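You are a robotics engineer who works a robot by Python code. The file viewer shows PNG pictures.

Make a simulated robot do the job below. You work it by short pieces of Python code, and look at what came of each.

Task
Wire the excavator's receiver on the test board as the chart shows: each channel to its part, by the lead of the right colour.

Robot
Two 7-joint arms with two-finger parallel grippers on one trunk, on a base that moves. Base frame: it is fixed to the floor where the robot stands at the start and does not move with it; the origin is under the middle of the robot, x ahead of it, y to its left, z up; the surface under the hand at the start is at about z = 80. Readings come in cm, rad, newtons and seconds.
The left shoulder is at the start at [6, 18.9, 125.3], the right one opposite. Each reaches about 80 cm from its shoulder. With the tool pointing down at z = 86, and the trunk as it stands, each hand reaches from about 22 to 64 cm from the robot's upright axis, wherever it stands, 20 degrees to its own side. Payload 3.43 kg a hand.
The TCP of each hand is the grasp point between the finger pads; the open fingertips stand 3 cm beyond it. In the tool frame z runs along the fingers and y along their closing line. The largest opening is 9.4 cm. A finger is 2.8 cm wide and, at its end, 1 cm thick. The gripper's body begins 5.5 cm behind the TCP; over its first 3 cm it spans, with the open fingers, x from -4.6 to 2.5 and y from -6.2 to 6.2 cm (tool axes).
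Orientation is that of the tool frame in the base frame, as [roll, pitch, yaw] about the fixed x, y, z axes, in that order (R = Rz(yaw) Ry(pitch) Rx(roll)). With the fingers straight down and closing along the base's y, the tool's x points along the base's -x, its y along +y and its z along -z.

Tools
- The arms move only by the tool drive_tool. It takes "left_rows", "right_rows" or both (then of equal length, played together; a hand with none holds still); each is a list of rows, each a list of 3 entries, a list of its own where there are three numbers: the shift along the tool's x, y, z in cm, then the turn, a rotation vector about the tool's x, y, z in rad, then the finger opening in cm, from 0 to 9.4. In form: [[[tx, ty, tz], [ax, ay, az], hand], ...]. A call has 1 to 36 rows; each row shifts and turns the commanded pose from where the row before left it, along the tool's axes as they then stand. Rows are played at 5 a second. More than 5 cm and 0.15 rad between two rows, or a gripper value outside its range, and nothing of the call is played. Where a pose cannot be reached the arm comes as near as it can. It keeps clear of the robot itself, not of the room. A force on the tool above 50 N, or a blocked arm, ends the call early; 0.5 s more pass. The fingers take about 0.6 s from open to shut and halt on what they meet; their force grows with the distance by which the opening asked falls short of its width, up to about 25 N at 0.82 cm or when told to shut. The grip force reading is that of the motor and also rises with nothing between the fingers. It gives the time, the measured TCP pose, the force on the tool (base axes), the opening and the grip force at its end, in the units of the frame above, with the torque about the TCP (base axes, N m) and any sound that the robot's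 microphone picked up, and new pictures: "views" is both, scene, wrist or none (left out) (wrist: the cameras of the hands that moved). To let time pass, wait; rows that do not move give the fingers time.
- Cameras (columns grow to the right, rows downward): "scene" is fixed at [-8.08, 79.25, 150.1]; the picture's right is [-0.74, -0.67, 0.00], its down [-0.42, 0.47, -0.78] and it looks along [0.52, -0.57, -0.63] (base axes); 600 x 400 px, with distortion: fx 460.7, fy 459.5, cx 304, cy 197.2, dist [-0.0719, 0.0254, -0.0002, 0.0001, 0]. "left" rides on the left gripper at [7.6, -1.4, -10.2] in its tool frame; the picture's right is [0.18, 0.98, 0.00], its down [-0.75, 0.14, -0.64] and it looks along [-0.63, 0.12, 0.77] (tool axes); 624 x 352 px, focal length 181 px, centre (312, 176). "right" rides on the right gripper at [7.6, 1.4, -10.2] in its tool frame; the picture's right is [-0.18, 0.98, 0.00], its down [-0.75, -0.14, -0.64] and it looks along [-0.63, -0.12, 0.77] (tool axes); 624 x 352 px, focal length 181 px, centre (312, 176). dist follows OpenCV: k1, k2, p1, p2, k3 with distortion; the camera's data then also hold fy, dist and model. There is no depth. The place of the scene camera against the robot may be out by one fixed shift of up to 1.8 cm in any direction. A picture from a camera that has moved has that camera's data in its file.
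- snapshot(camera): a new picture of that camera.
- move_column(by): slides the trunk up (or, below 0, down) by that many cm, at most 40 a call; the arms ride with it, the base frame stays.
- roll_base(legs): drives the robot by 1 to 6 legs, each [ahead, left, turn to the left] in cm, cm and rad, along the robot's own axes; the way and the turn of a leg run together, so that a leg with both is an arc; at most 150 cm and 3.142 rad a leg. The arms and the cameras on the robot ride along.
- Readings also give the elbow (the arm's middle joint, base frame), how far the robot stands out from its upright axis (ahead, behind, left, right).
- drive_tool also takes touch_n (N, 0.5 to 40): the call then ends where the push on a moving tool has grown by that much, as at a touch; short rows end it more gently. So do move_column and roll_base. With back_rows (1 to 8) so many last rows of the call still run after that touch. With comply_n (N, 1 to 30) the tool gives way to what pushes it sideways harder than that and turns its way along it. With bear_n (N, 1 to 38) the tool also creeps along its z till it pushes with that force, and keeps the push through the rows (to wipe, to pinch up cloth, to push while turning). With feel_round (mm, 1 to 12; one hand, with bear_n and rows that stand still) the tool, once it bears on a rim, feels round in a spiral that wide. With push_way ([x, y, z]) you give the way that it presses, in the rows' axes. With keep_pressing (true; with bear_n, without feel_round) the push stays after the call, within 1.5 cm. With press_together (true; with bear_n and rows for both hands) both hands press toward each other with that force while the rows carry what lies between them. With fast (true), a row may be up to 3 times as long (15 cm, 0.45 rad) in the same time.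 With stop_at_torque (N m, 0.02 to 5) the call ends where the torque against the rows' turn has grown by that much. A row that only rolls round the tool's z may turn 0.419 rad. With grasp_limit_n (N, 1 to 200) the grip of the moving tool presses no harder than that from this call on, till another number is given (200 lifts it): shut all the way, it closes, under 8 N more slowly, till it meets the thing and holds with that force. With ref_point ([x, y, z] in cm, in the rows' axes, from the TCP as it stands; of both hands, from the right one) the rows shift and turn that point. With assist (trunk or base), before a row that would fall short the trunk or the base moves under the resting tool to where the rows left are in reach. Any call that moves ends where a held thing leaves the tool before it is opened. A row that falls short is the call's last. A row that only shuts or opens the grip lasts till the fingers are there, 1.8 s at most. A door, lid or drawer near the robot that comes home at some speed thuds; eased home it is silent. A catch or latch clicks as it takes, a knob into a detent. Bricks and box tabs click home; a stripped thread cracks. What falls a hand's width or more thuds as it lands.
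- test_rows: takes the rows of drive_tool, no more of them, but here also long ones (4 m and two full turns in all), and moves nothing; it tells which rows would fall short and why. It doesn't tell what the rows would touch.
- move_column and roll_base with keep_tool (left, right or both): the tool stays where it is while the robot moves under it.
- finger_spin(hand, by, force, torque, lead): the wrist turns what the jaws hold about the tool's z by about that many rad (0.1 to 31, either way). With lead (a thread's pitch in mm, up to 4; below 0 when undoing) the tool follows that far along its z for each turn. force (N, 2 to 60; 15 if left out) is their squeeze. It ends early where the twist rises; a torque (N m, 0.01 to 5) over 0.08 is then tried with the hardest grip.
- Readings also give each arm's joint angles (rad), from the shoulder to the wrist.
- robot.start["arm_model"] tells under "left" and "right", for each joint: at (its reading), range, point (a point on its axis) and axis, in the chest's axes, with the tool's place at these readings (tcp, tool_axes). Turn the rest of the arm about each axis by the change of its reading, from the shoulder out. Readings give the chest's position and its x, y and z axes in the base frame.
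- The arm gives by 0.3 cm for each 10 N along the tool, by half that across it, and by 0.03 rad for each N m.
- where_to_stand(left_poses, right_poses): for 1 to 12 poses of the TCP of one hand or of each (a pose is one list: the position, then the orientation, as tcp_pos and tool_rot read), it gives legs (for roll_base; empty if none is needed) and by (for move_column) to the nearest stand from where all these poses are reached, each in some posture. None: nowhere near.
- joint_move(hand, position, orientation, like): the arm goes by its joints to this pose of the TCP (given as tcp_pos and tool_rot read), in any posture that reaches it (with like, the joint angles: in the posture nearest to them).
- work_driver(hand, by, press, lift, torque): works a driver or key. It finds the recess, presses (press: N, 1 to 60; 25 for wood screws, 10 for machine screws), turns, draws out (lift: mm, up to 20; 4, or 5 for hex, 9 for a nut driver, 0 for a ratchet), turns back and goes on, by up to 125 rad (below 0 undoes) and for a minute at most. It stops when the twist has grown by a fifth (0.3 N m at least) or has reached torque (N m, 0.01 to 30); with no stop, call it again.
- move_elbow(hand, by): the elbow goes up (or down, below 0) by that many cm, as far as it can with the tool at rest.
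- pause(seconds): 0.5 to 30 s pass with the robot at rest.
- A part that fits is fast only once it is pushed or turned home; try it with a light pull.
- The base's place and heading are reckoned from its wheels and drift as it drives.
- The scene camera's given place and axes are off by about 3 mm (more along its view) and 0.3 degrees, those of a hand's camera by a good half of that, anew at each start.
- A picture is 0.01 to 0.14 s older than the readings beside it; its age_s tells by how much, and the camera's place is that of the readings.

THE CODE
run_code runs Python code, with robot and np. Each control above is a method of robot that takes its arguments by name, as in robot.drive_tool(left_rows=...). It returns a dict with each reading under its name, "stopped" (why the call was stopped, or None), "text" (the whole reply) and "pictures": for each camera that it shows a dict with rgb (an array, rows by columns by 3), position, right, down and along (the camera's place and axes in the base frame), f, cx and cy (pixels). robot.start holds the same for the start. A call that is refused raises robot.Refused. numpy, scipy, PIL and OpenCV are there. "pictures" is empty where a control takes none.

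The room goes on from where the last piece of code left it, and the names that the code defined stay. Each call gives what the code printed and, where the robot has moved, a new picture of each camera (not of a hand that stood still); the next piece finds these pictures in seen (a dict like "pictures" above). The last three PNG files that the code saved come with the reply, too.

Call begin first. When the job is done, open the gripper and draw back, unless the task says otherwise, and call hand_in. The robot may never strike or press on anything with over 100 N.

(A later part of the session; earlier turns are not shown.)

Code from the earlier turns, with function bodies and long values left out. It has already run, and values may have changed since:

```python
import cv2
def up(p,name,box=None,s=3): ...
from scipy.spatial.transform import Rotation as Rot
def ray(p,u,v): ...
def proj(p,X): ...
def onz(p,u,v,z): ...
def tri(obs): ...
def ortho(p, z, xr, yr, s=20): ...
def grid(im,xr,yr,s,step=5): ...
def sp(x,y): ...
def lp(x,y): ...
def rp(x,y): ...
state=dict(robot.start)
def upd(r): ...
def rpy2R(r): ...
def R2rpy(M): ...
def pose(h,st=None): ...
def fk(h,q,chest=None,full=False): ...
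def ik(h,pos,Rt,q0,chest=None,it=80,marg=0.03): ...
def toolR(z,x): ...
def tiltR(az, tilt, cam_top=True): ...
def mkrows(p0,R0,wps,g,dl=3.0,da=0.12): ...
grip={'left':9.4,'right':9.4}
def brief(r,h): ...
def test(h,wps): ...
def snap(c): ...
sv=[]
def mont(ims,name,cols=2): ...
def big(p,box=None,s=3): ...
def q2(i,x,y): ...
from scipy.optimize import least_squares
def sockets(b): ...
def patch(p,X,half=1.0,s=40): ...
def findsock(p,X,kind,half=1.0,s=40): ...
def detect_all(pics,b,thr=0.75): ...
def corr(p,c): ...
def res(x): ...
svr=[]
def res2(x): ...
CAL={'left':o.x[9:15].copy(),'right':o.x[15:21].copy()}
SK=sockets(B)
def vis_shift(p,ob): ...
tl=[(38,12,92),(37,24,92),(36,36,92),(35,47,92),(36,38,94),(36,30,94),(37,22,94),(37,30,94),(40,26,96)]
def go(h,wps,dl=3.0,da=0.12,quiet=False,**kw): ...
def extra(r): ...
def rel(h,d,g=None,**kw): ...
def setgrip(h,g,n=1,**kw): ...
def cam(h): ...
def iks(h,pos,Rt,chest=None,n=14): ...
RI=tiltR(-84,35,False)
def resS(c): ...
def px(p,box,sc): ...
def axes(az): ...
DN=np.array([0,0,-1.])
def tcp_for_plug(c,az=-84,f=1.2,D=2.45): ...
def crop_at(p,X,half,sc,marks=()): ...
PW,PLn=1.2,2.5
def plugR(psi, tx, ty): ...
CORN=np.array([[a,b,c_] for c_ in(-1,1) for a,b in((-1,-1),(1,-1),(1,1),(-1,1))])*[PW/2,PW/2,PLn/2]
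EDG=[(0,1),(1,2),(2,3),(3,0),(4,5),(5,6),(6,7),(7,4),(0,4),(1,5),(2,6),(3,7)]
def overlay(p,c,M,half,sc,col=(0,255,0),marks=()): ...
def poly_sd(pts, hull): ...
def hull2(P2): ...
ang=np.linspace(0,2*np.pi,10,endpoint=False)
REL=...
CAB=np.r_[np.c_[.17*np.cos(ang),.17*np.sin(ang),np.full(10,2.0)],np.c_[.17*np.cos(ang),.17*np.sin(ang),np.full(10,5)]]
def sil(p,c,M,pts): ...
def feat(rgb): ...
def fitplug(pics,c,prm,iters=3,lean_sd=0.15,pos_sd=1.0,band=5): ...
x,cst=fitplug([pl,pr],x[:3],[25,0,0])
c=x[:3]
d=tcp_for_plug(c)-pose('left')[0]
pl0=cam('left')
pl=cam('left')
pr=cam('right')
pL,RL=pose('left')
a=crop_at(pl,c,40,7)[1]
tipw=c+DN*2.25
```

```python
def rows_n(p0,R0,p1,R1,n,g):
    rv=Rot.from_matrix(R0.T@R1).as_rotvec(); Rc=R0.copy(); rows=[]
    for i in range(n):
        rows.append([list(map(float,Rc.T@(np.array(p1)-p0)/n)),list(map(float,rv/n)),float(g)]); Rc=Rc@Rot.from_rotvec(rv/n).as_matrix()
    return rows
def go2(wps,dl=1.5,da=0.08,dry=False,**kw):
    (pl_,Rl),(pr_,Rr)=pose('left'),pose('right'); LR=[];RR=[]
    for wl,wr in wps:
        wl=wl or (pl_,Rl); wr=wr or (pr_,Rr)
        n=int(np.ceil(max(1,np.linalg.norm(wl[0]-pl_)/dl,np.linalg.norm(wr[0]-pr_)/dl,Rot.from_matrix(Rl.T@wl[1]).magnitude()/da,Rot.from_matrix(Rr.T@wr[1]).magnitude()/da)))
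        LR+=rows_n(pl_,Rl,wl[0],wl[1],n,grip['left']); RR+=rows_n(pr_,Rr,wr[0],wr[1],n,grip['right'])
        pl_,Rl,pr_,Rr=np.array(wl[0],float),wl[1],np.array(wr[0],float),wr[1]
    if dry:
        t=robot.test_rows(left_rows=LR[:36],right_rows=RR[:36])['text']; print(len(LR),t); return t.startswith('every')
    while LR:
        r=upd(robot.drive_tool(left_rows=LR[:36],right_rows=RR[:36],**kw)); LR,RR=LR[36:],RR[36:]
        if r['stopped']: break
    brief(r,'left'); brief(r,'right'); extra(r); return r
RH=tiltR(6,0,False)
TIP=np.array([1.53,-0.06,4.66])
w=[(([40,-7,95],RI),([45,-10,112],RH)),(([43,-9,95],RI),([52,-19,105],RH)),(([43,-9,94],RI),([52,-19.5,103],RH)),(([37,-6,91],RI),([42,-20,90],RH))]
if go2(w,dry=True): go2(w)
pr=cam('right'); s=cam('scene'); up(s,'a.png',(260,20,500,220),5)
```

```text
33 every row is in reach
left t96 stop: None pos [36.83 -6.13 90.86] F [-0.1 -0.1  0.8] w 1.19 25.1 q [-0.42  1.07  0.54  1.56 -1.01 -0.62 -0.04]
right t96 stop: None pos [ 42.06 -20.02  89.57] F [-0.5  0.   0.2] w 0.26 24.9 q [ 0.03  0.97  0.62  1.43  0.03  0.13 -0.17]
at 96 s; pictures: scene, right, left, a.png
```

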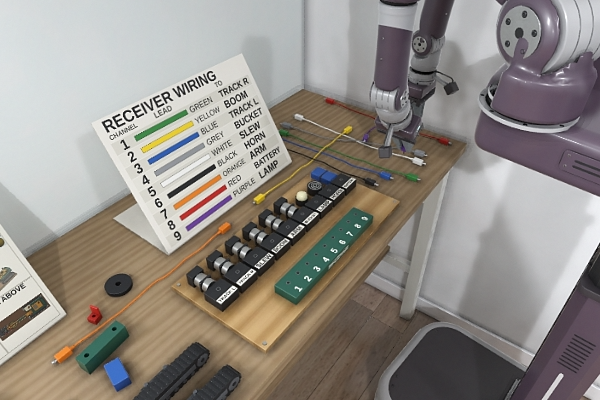

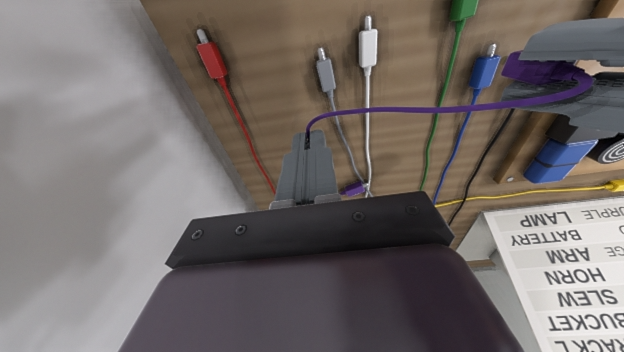

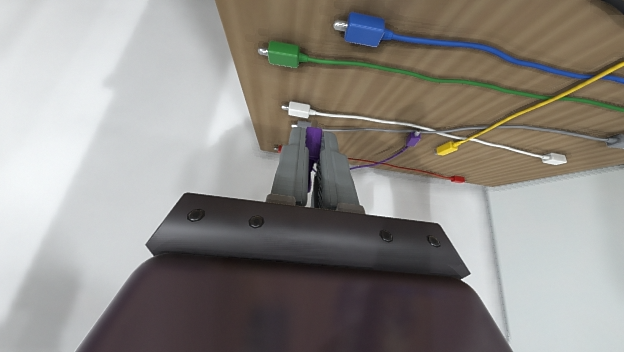

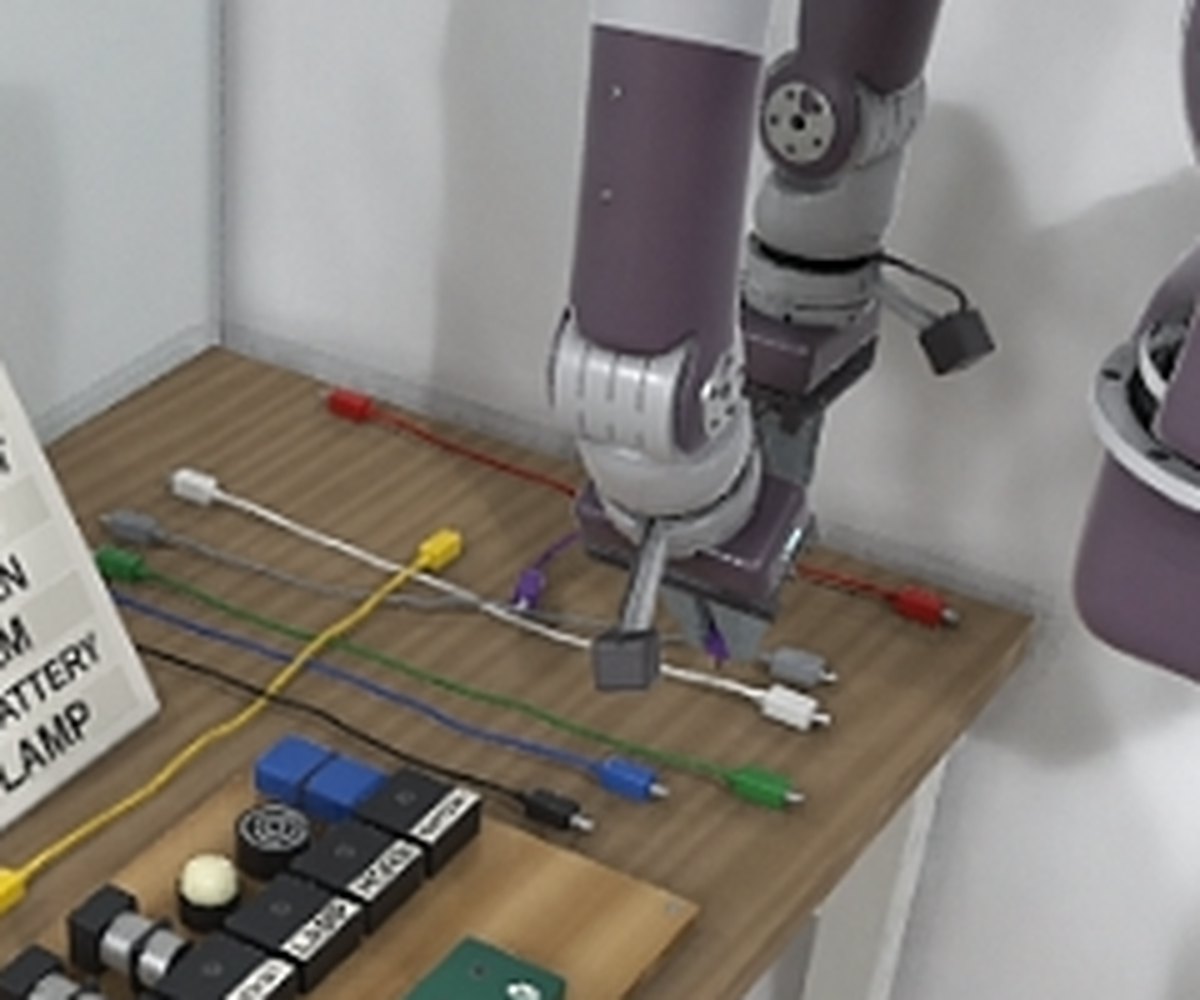

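```python
rel('right',[0,0,-2.5])
setgrip('right',2.5,3)
go('right',[([49,-20,94],RH,5)])
pr=cam('right'); pl=cam('left')
xr=(34,64);yr=(-32,-2)
mont([grid(ortho(p,80.2,xr,yr,26),xr,yr,26,2) for p in (pr,pl)],'a.png',2)
```

```text
right t97 stop: None pos [ 41.97 -20.1   86.91] F [-0.3  1.2  0.6] w 0.26 25.4 q [ 0.03  1.06  0.62  1.36  0.04  0.11 -0.18]
right t98 stop: None pos [ 42.   -20.11  86.91] F [ 0.1  0.2 -0.2] w 2.55 0.1 q [ 0.03  1.06  0.61  1.35  0.05  0.11 -0.19]
right t99 stop: None pos [ 49.2  -19.9   94.17] F [-0.5  2.   1.1] w 5.07 0.0 q [ 0.02  0.98  0.47  1.29  0.    0.39 -0.13]
at 99 s; pictures: scene, right, a.png
```

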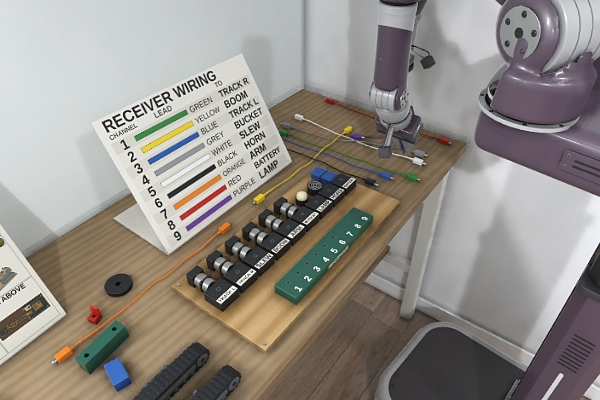

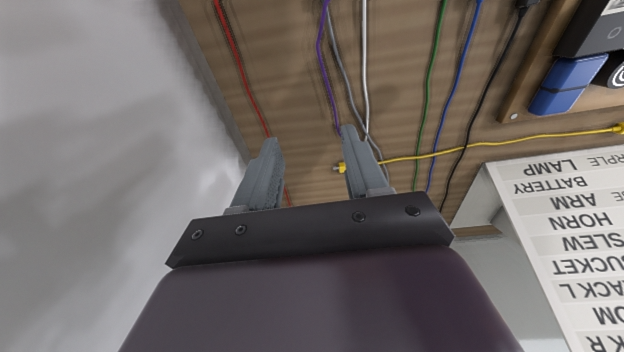

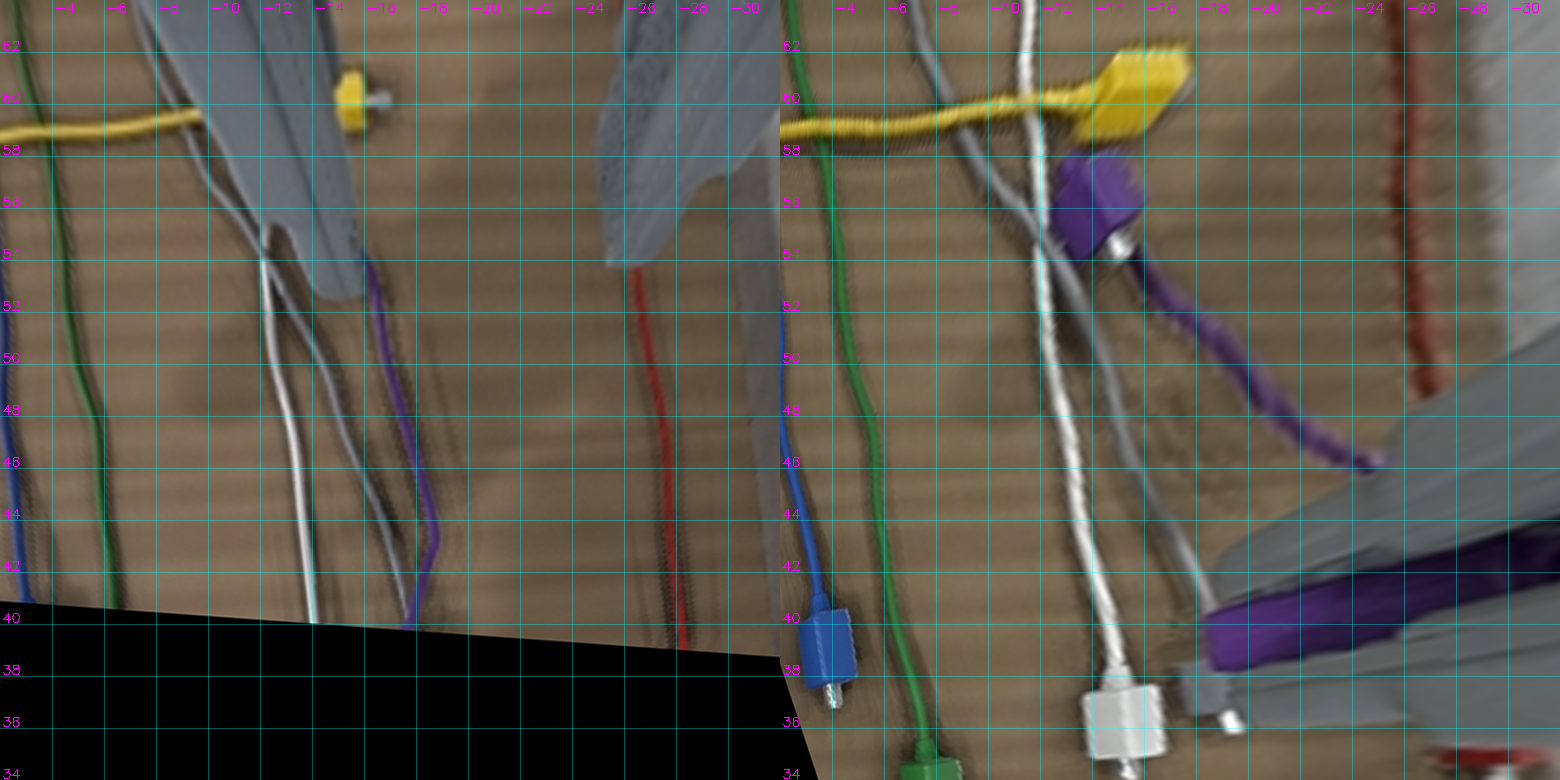

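```python
go('right',[([50,-21,90],tiltR(-10,0,False),9)])
pr=cam('right'); pl=cam('left')
mont([big(pr,(200,0,520,200),4),big(pl,(280,80,520,230),5.33)],'a.png',1)
```

```text
right t100 stop: None pos [ 50.   -21.09  90.16] F [ 0.5 -1.4  0.2] w 9.05 0.0 q [ 0.05  1.13  0.45  1.17 -0.01  0.39  0.13]
at 100 s; pictures: scene, right, a.png
```

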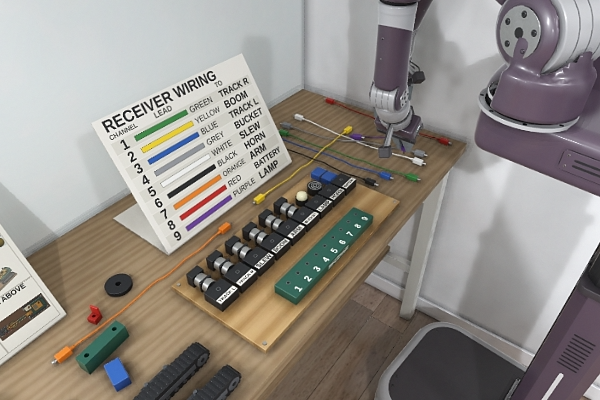

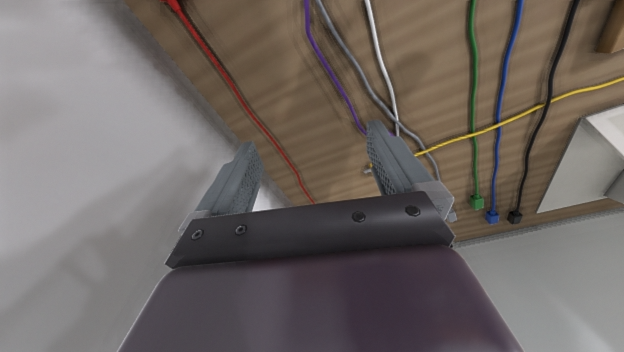

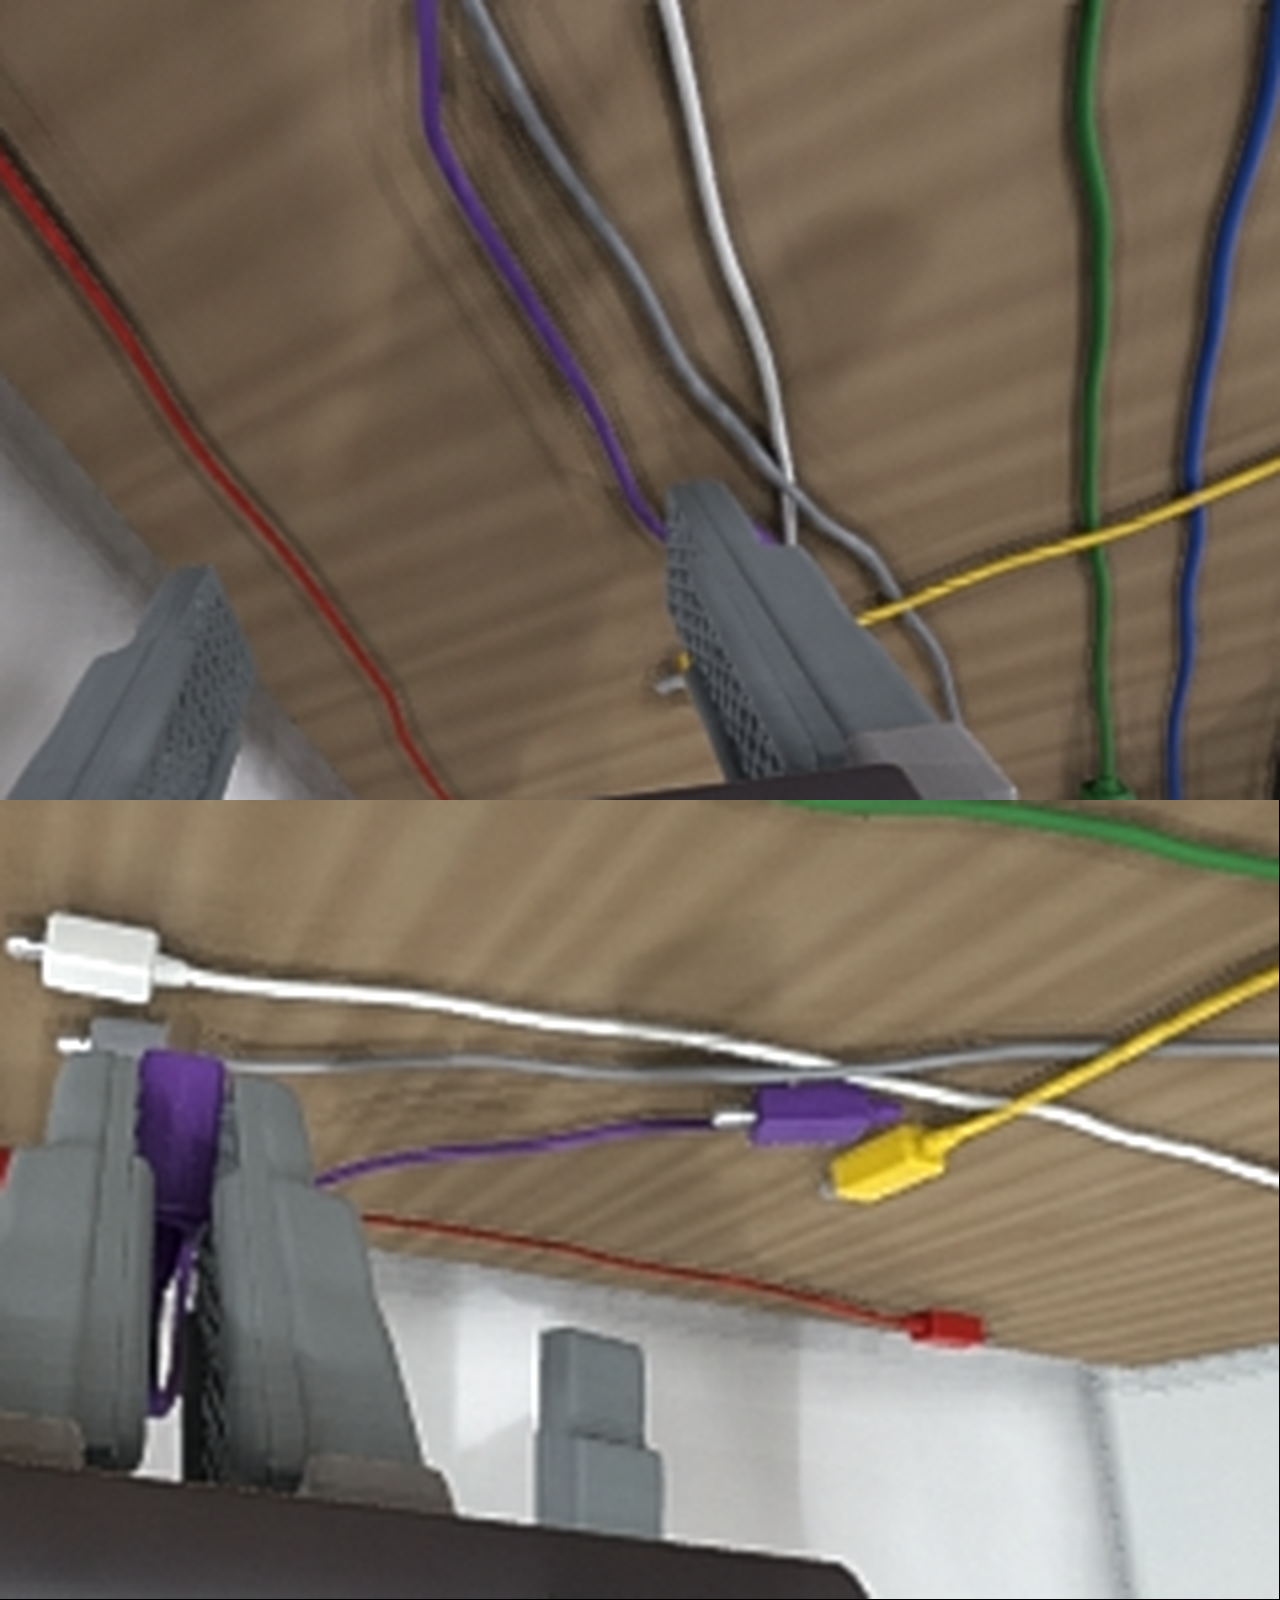

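```python
Rg=tiltR(12,0,False)
go('right',[([46.8,-17.9,88],Rg,2.0)])
go('right',[([46.8,-17.9,85.2],Rg)],dl=1)
pr=cam('right'); pl=cam('left')
mont([big(pr,(200,40,440,190),4),big(pl,(280,80,520,230),4)],'a.png',2)
```

```text
right t101 stop: None pos [ 46.87 -17.98  88.  ] F [-1.2  0.3  0.2] w 1.98 0.1 q [-0.02  1.13  0.52  1.23  0.01  0.27 -0.2 ]
right t102 stop: None pos [ 46.6  -17.87  85.26] F [ 0.3  0.  -0.4] w 1.98 0.0 q [-0.03  1.21  0.51  1.16  0.01  0.25 -0.19]
at 102 s; pictures: scene, right, a.png
```

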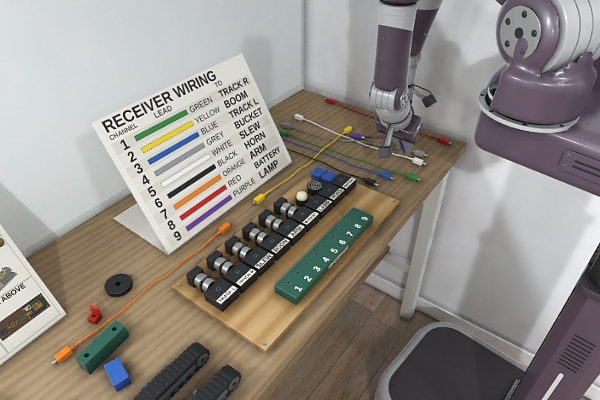

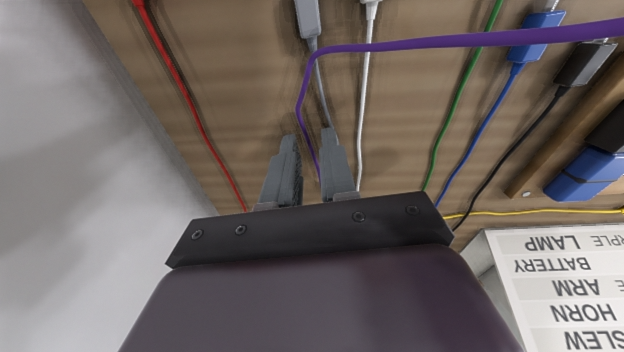

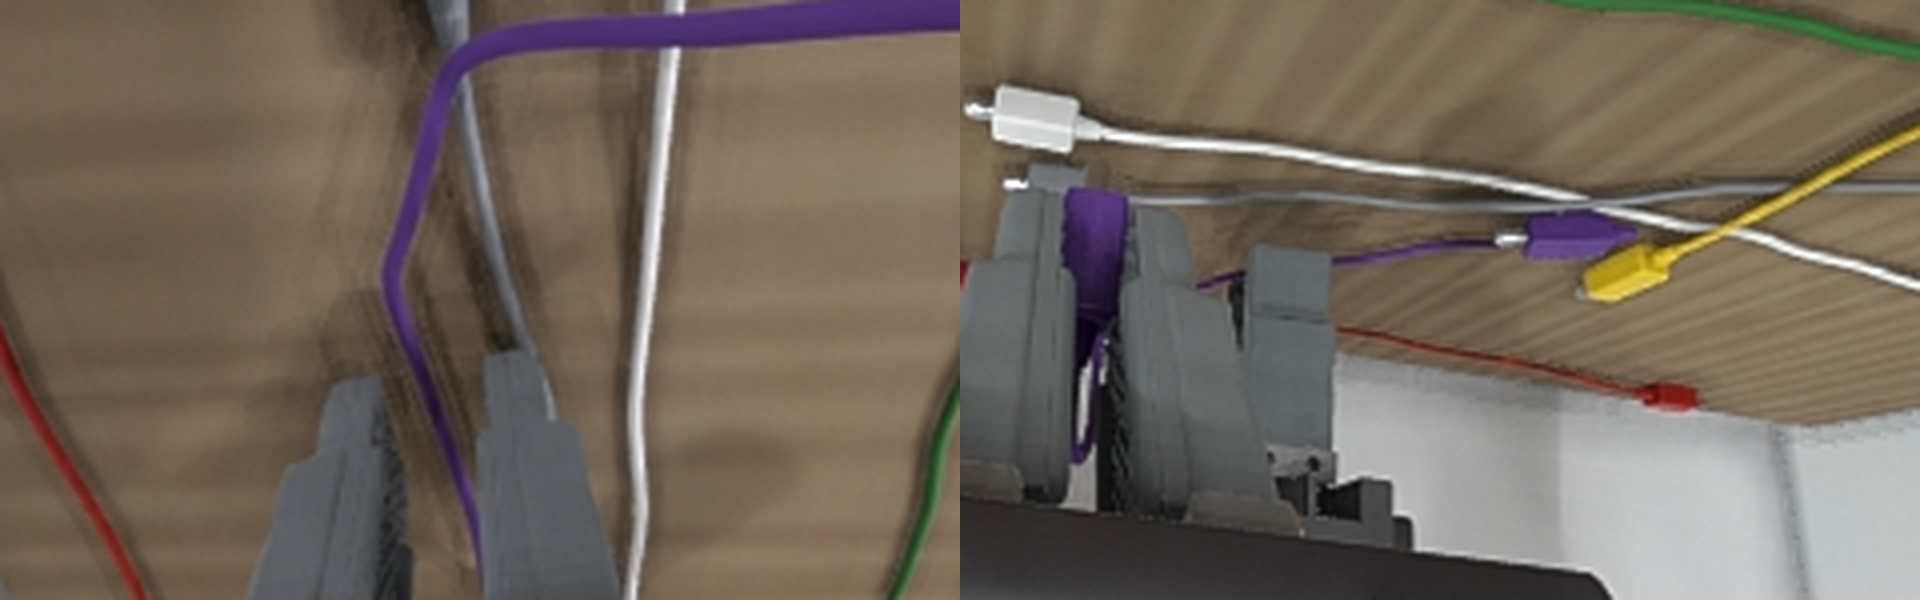

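```python
go('right',[([46.7,-17.9,83.55],Rg)],dl=0.5,touch_n=4)
setgrip('right',0,2)
def tcp_for_tip(X,Rt,tip): return np.array(X)-Rt@tip
w=[(([37,-5,93],RI),([46.7,-17.9,92],Rg)),(([37,-3,96],RI),([45,-14,106],RH)),((tcp_for_tip(SK[8]+[0,0,5],RI,TIP),RI),([38,7,109],RH))]
if go2(w,dry=True): go2(w)
upd(robot.pause(seconds=1))
pr=cam('right'); pl=cam('left'); s=cam('scene')
mont([big(pr,(200,0,500,200),3),big(pl,(200,0,500,200),3)],'a.png',2)
```

```text
right t104 stop: None pos [ 46.71 -17.67  83.63] F [-0.3 -0.5  0.3] w 1.98 0.1 q [-0.04  1.28  0.49  1.11 -0.03  0.26 -0.14]
right t104 stop: None pos [ 46.73 -17.64  83.63] F [ 0.  -0.6  0.9] w 0.24 24.9 q [-0.04  1.28  0.49  1.11 -0.03  0.27 -0.14]
31 every row is in reach
left t112 stop: None pos [33.75 17.67 93.01] F [ 1.   0.4 -0.8] w 1.19 24.9 q [ 0.38  0.97  0.55  1.78 -1.61 -0.59 -0.28]
right t112 stop: None pos [ 37.66   6.9  108.88] F [ 0.4  0.5 -0.7] w 0.24 24.6 q [-0.68  0.51  0.47  1.58 -0.    0.57  0.58]
at 113 s; pictures: scene, right, left, a.png
```

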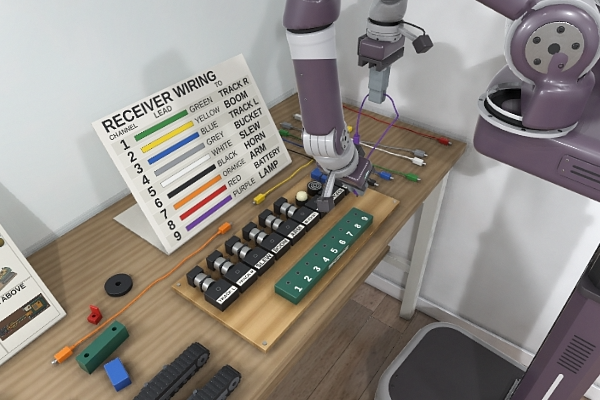

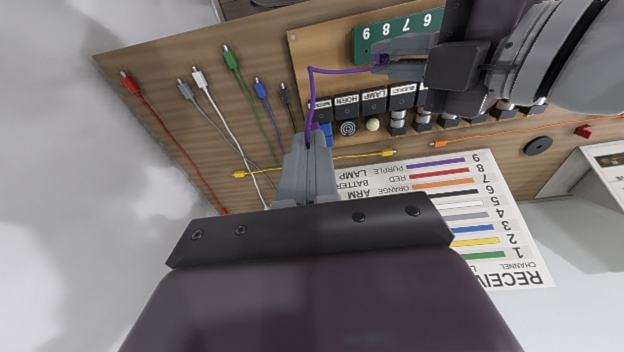

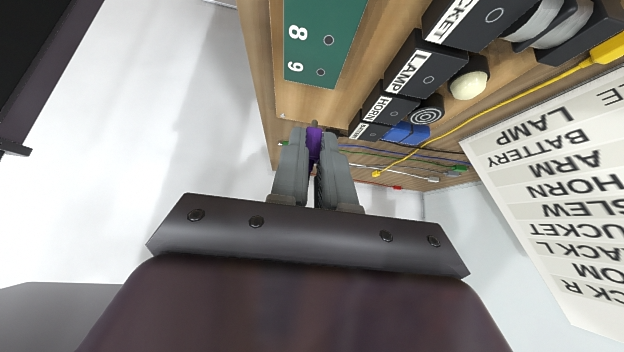

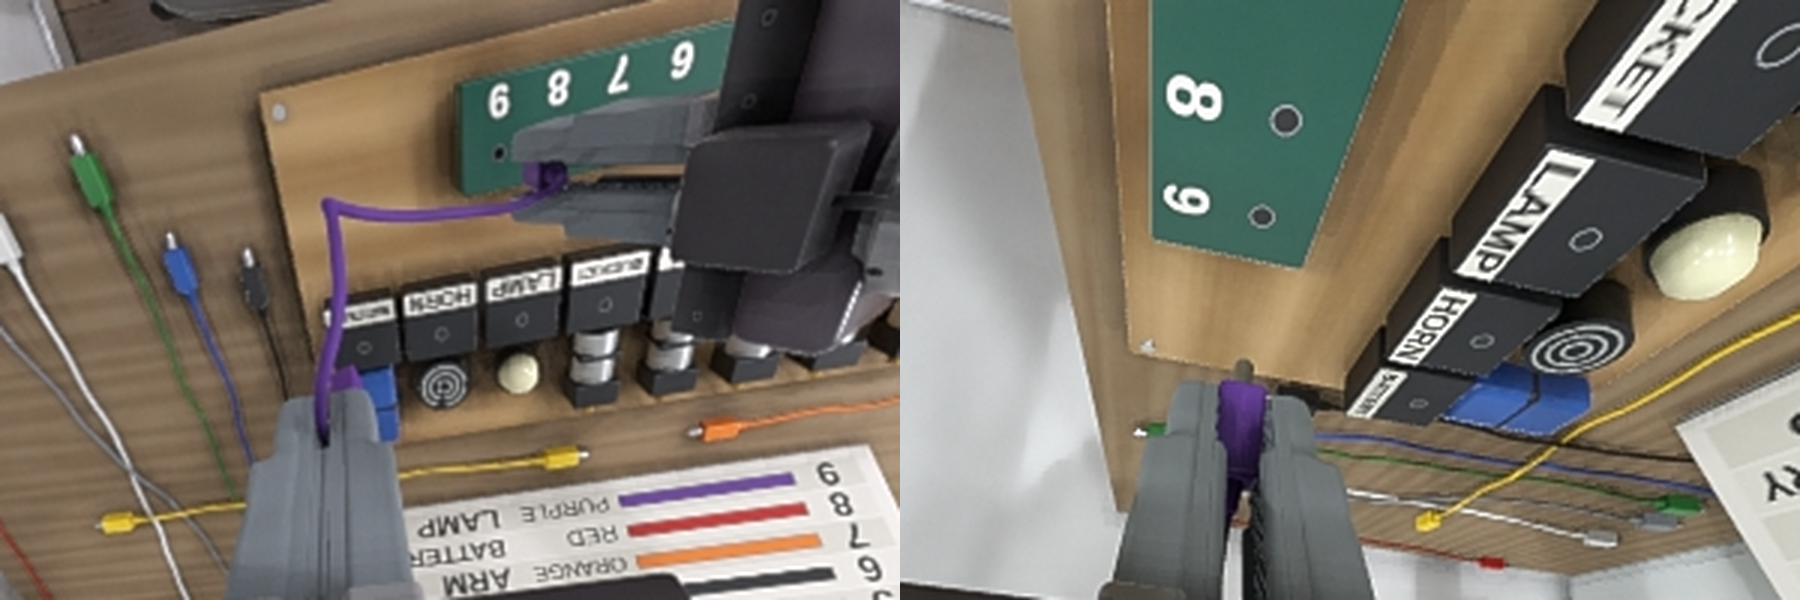

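```python
def locate(p,skip=(),thr=0.72,maxd=24,verbose=True):
    ob=[]
    for i,X in enumerate(SK):
        if i in skip or (X-p['position'])@p['along']<4 or np.linalg.norm(X-p['position'])>maxd: continue
        f=findsock(p,X,'C' if i<9 else 'P',half=1.1)
        if f and f[1]>thr: ob.append((i,f[0],f[1],f[2]-X))
    if not ob: print('no sockets seen'); return np.zeros(3),ob
    def f(x):
        q=dict(p); q['position']=p['position']+x[:3]; M=Rot.from_rotvec(x[3:]).as_matrix()
        for a in('right','down','along'): q[a]=M@p[a]
        return np.r_[np.concatenate([proj(q,SK[i])-uv for i,uv,_,_ in ob])/0.25,x[3:]/0.003,x[:3]/0.15]
    o_=least_squares(f,np.zeros(6),loss='soft_l1',f_scale=1.5); x=o_.x
    if verbose: print(' seen',[(i,round(float(s_),2)) for i,_,s_,_ in ob],'rms',np.round(np.sqrt(np.mean(o_.fun[:-6]**2))*0.25,2))
    return x,ob
def tip_world(p,tip,**kw):
    pL,RL=p['tcp']; X=pL+RL@tip
    x,ob=locate(p,**kw)
    if len(ob)==0: return X
    Y=p['position']+x[:3]+Rot.from_rotvec(x[3:]).apply(X-p['position'])
    print(' tip by readings',X,'by picture',Y)
    return Y
T=tip_world(pl,TIP)
d=SK[8]+[0,0,1.0]-T
go2([((pose('left')[0]+d,RI),([38,8,107.5],RH))],dl=1)
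pl=cam('left'); T=tip_world(pl,TIP); print(SK[8]-T)
pL,RL=pose('left')
mont([crop_at(pl,SK[8],40,9,[SK[8],pL+RL@TIP])[0]],'a.png',1)
```

```text
seen [(7, 0.78), (8, 0.84), (15, 0.9), (16, 0.82)] rms 0.11
 tip by readings [33.85 16.25 88.32] by picture [33.65 16.38 88.27]
left t115 stop: None pos [34.   17.67 88.77] F [0.5 0.7 1. ] w 1.19 25.1 q [ 0.37  1.1   0.56  1.65 -1.58 -0.58 -0.31]
right t115 stop: None pos [ 38.08   8.09 107.57] F [-0.1  0.  -0.3] w 0.24 24.6 q [-0.7   0.58  0.47  1.53 -0.    0.56  0.6 ]
 seen [(6, 0.81), (7, 0.9), (8, 0.77), (14, 0.87), (15, 0.85)] rms 0.17
 tip by readings [34.09 16.28 84.07] by picture [34.14 16.39 83.88]
[-0.29 -0.17 -0.7 ]
at 115 s; pictures: scene, right, left, a.png
```

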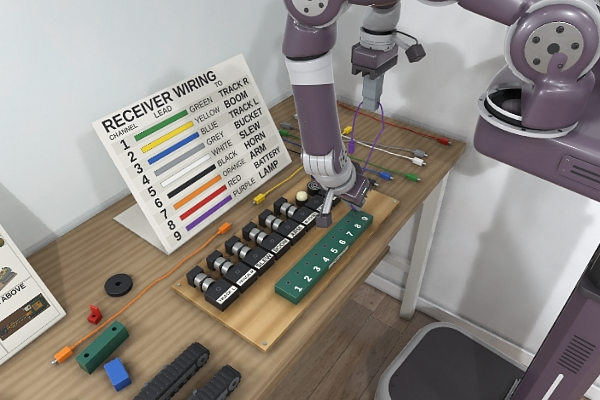

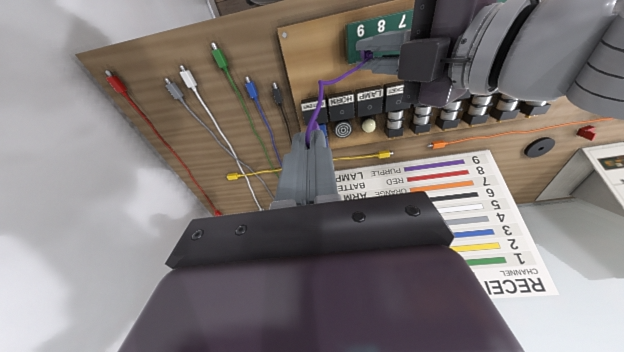

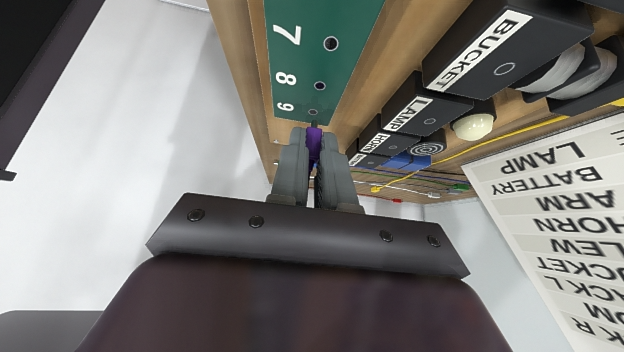

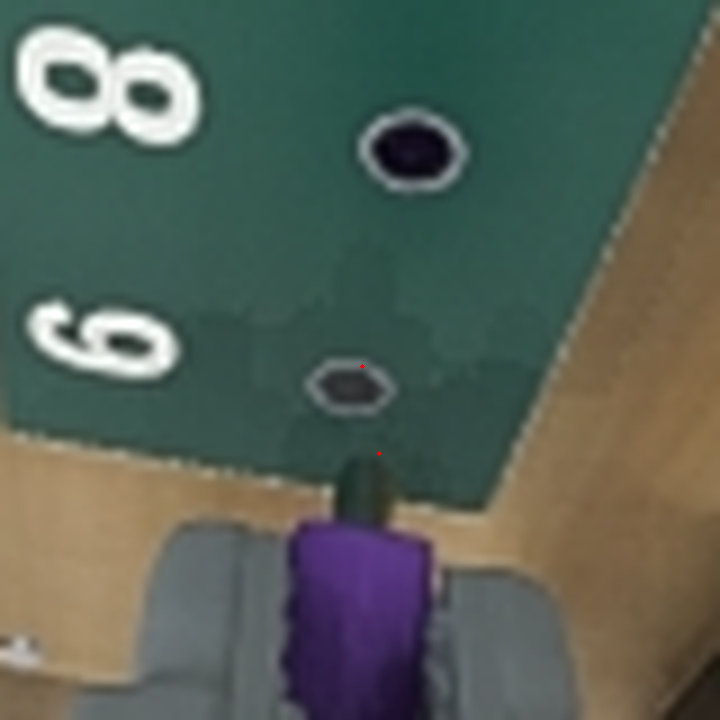

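```python
def cam_in_tool(p):
    pL,RL=p['tcp']; M=np.stack([p['right'],p['down'],p['along']],1)
    return RL.T@(p['position']-pL), Rot.from_matrix(RL.T@M).as_rotvec()*1000
for p in [corr(q_,CAL['left']) for q_ in sv[:4]]+[pl0,pl]: print(*cam_in_tool(p))
a=crop_at(pl,SK[8],40,9)[1]; print(a(367,454)[1:])
```

```text
[ 7.44 -1.4  -9.76] [-583.   -481.24 1325.82]
[ 7.51 -1.26 -9.59] [-580.49 -481.26 1324.64]
[ 7.45 -1.12 -9.56] [-582.1  -482.03 1323.69]
[ 7.7  -1.28 -9.64] [-581.2  -482.71 1325.74]
[ 7.51 -1.45 -9.75] [-581.97 -483.19 1325.93]
[ 7.36 -1.47 -9.72] [-582.58 -482.83 1324.91]
(314.3333333333333, 119.0)
at 115 s; pictures: none, as the robot has not moved
```

```python
CT={}
for h,ps in (('left',sv),('right',svr)):
    a_=[cam_in_tool(corr(q_,CAL[h])) for q_ in ps]
    CT[h]=(np.mean([x_[0] for x_ in a_],0),Rot.from_rotvec(np.mean([x_[1] for x_ in a_],0)/1000).as_matrix())
    print(h,CT[h][0],np.mean([cam_in_tool(q_)[0] for q_ in ps],0),np.std([x_[0] for x_ in a_],0))
def tool_from_cam(p,h):
    M=np.stack([p['right'],p['down'],p['along']],1); U_,_,V_=np.linalg.svd(M); M=U_@V_
    Rt=M@CT[h][1].T; return p['position']-Rt@CT[h][0],Rt
cum=np.zeros(3)
for k,p in enumerate(sv):
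    cmd=np.array(tl[k])-cum; cum+=p['tcp'][0]-tl[k]
    print(k,tool_from_cam(corr(p,CAL['left']),'left')[0]-cmd)
def rawpose(h): return np.array(state[h+'_tcp_pos'],float),rpy2R(state[h+'_tool_rot'])
_cache={}
def cam(h):
    p=robot.snapshot(camera=h)['pictures'][h]; p=corr(p,CAL[h])
    if h!='scene': p['tcp']=tool_from_cam(p,h); _cache[h]=(state['t'],p['tcp'])
    return p
def pose(h,st=None):
    if h not in _cache or _cache[h][0]!=state['t']: cam(h)
    return _cache[h][1][0].copy(),_cache[h][1][1].copy()
def tip_from_px(p,u,v,Xw):
    o_,d_=ray(p,u,v); X=o_+d_*((Xw-o_)@d_); pL,RL=tool_from_cam(p,'left'); return RL.T@(X-pL)
TIP=tip_from_px(pl0,314.3,119.0,c+DN*2.25); print(TIP)
pl=cam('left'); T=tip_world(pl,TIP); print(SK[8]-T)
```

```text
left [ 7.46 -1.26 -9.65] [  7.69  -1.4  -10.24] [0.14 0.1  0.07]
right [  7.72   1.57 -10.04] [  7.61   1.45 -10.27] [0.04 0.09 0.08]
0 [-0.19 -0.02  0.02]
1 [-0.31  0.04 -0.17]
2 [-0.13  0.03 -0.06]
3 [-0.26  0.02  0.15]
4 [-0.15  0.04  0.07]
5 [-0.2   0.15  0.14]
6 [-0.25  0.01  0.18]
7 [-0.56  0.06 -0.02]
8 [-0.3  -0.06  0.17]
[1.6  0.04 4.83]
 seen [(6, 0.81), (7, 0.9), (8, 0.77), (14, 0.86), (15, 0.85)] rms 0.17
 tip by readings [34.   16.17 84.04] by picture [34.05 16.29 83.85]
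[-0.2  -0.07 -0.68]
at 115 s; pictures: none, as the robot has not moved
```

```python
def relraw(h,d,n=None,dl=0.2,g=None,**kw):
    d=np.array(d,float); Rr=pose(h)[1]; n=n or max(1,int(np.ceil(np.linalg.norm(d)/dl-1e-6)))
    g=grip[h] if g is None else g
    r=upd(robot.drive_tool(**{h+'_rows':[[list(map(float,Rr.T@d/n)),[0,0,0],g]]*n},**kw)); grip[h]=g
    st=r['stopped']; print(h,'t%.0f'%r['t'],'stop:',st[:70] if st else None,'pos',pose(h)[0],'F',np.array(r[h+'_force']),'w',r[h+'_gripper_width']); extra(r); return r
d=SK[8]-T; relraw('left',[d[0],d[1],-0.35])
pl=cam('left'); T=tip_world(pl,TIP,skip=(8,)); print(SK[8]-T)
im1=crop_at(pl,SK[8],30,10)[0]
relraw('left',[0,0,-1.2],dl=0.1,touch_n=4)
pl=cam('left'); T=tip_world(pl,TIP,skip=(8,)); print(SK[8]-T)
mont([im1,crop_at(pl,SK[8],30,10)[0]],'a.png',2)
```

```text
left t116 stop: None pos [33.68 17.47 88.69] F [0.5 0.1 0.1] w 1.19
 seen [(6, 0.85), (7, 0.89), (14, 0.88), (15, 0.85)] rms 0.09
 tip by readings [33.88 16.04 83.81] by picture [33.73 16.17 83.6 ]
[ 0.12  0.05 -0.42]
left t118 stop: stopped in row 10 (left hand): the force on the tool changed by as muc pos [33.66 17.38 87.74] F [ 0.4 -1.8  0.8] w 1.18
 seen [(6, 0.83), (7, 0.85), (14, 0.84), (15, 0.81)] rms 0.12
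 tip by readings [33.86 15.94 82.87] by picture [33.84 16.05 82.78]
[0.01 0.17 0.4 ]
at 118 s; pictures: scene, left, a.png
```

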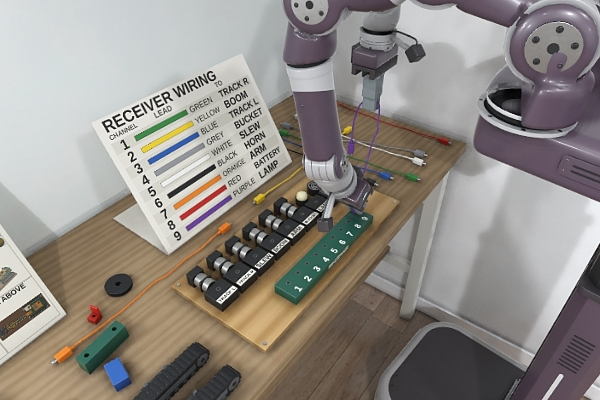

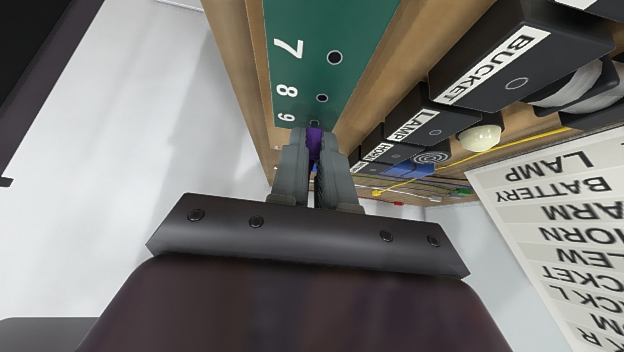

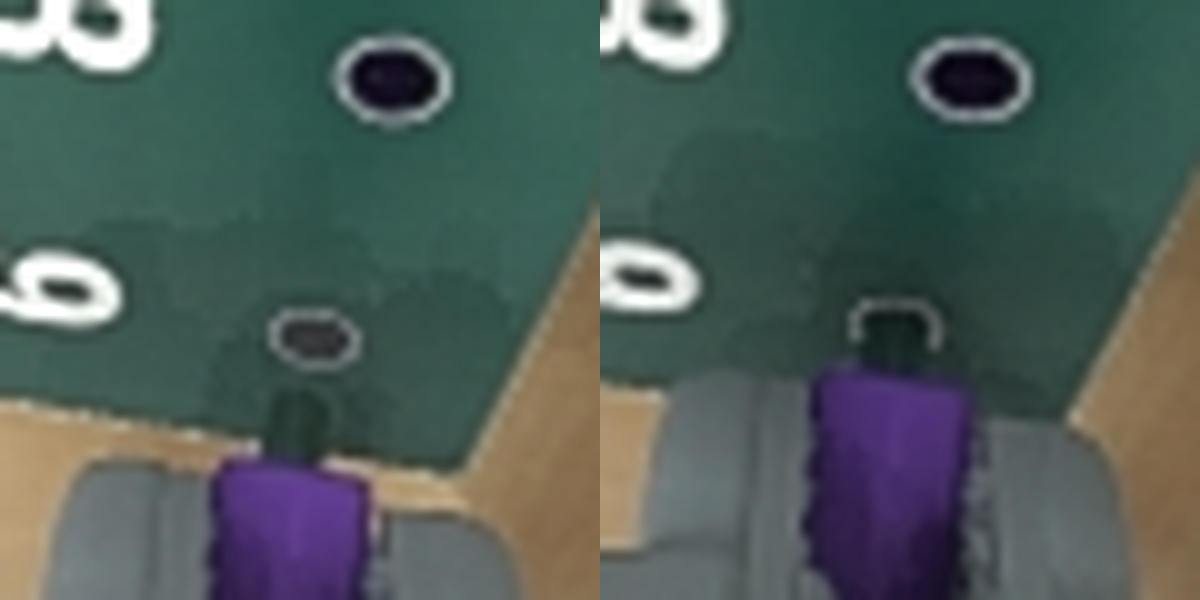

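```python
def press(n=15,feel=3,rows=6):
    Rr=pose('left')[1]; kw=dict(bear_n=n,push_way=list(map(float,Rr.T@DN)))
    if feel: kw['feel_round']=feel
    r=upd(robot.drive_tool(left_rows=[[[0,0,0],[0,0,0],grip['left']]]*rows,**kw))
    print('t%.0f'%r['t'],'stop:',r['stopped'],'pos',pose('left')[0],'F',np.array(r['left_force']),'w',r['left_gripper_width']); extra(r); return r
r=press(15,3)
pl=cam('left'); T=tip_world(pl,TIP,skip=(8,)); print(SK[8]-T)
mont([crop_at(pl,SK[8],30,10)[0]],'a.png',1)
```

```text
t121 stop: stopped in row 6 (left hand): it sank and bears again, or is held from two sides; the commanded pose is now the measured one pos [33.63 17.53 86.97] F [-0.6 -0.7 -0.1] w 1.18
   >> ['the left tool went since the first touch: [0.0, 0.06, -0.61]', 'heard: snap']
 seen [(6, 0.81), (7, 0.81), (14, 0.84), (15, 0.78)] rms 0.15
 tip by readings [33.86 16.02 82.12] by picture [33.86 16.03 82.01]
[-0.01  0.19  1.16]
at 121 s; pictures: scene, left, a.png
```

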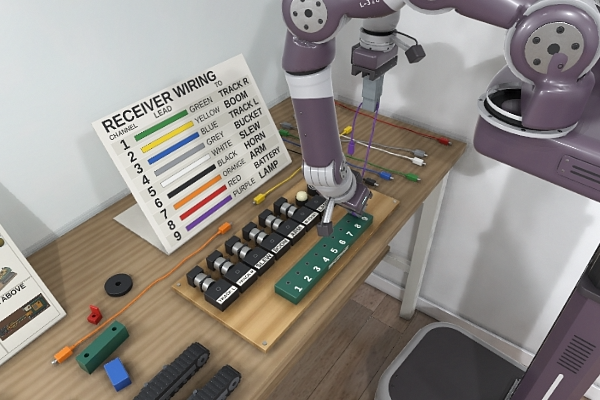

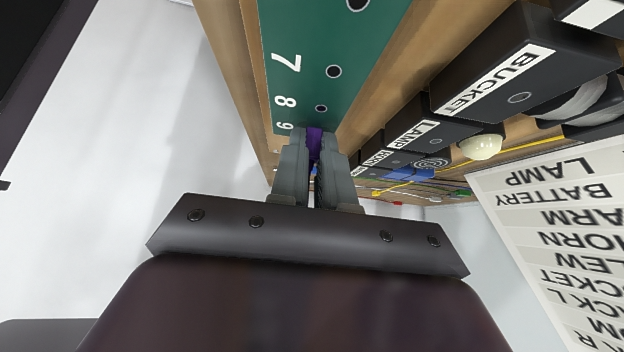

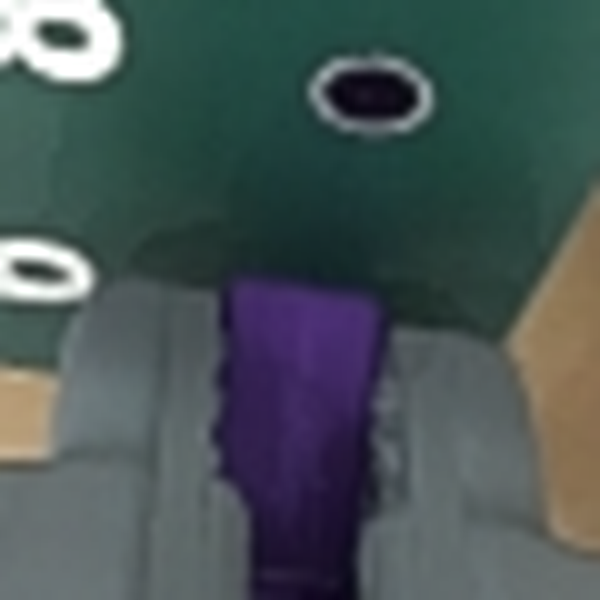

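```python
r=relraw('left',[0,0,0.3],dl=0.05,touch_n=3)
print(r['stopped'])
r=upd(robot.pause(seconds=0.5)); print(r['left_force']); extra(r)
r=press(10,0,4)
setgrip('left',2.4,2)
back=-RI[:,2]
pL,_=pose('left')
go('left',[(pL-axes(-84)*2.5+[0,0,1.5],RI),(pL-axes(-84)*6+[0,0,5],RI,4.0)],dl=1)
pl=cam('left'); pr=cam('right')
mont([big(pl,(200,0,500,220),3),big(pr,(200,0,500,220),3)],'a.png',2)
```

```text
left t123 stop: stopped in row 4 (left hand): the force on the tool changed by as much pos [33.63 17.53 86.98] F [-1.1 -1.2 -0.4] w 1.18
stopped in row 4 (left hand): the force on the tool changed by as much as was asked; the commanded pose now lies on the row's line, as far along as the tool got
[-0.7, -1.1, 0.3]
t124 stop: None pos [33.73 17.54 87.02] F [-2.5 -1.9  9.5] w 1.18
left t126 stop: None pos [33.69 17.49 86.97] F [-0.5 -0.1  0.6] w 2.39 0.1 q [ 0.38  1.18  0.56  1.59 -1.59 -0.6  -0.31]
left t128 stop: None pos [33.25 23.46 91.74] F [0.4 0.  0.2] w 4.0 0.0 q [ 0.56  1.05  0.47  1.74 -1.85 -0.56 -0.2 ]
at 128 s; pictures: scene, left, a.png
```

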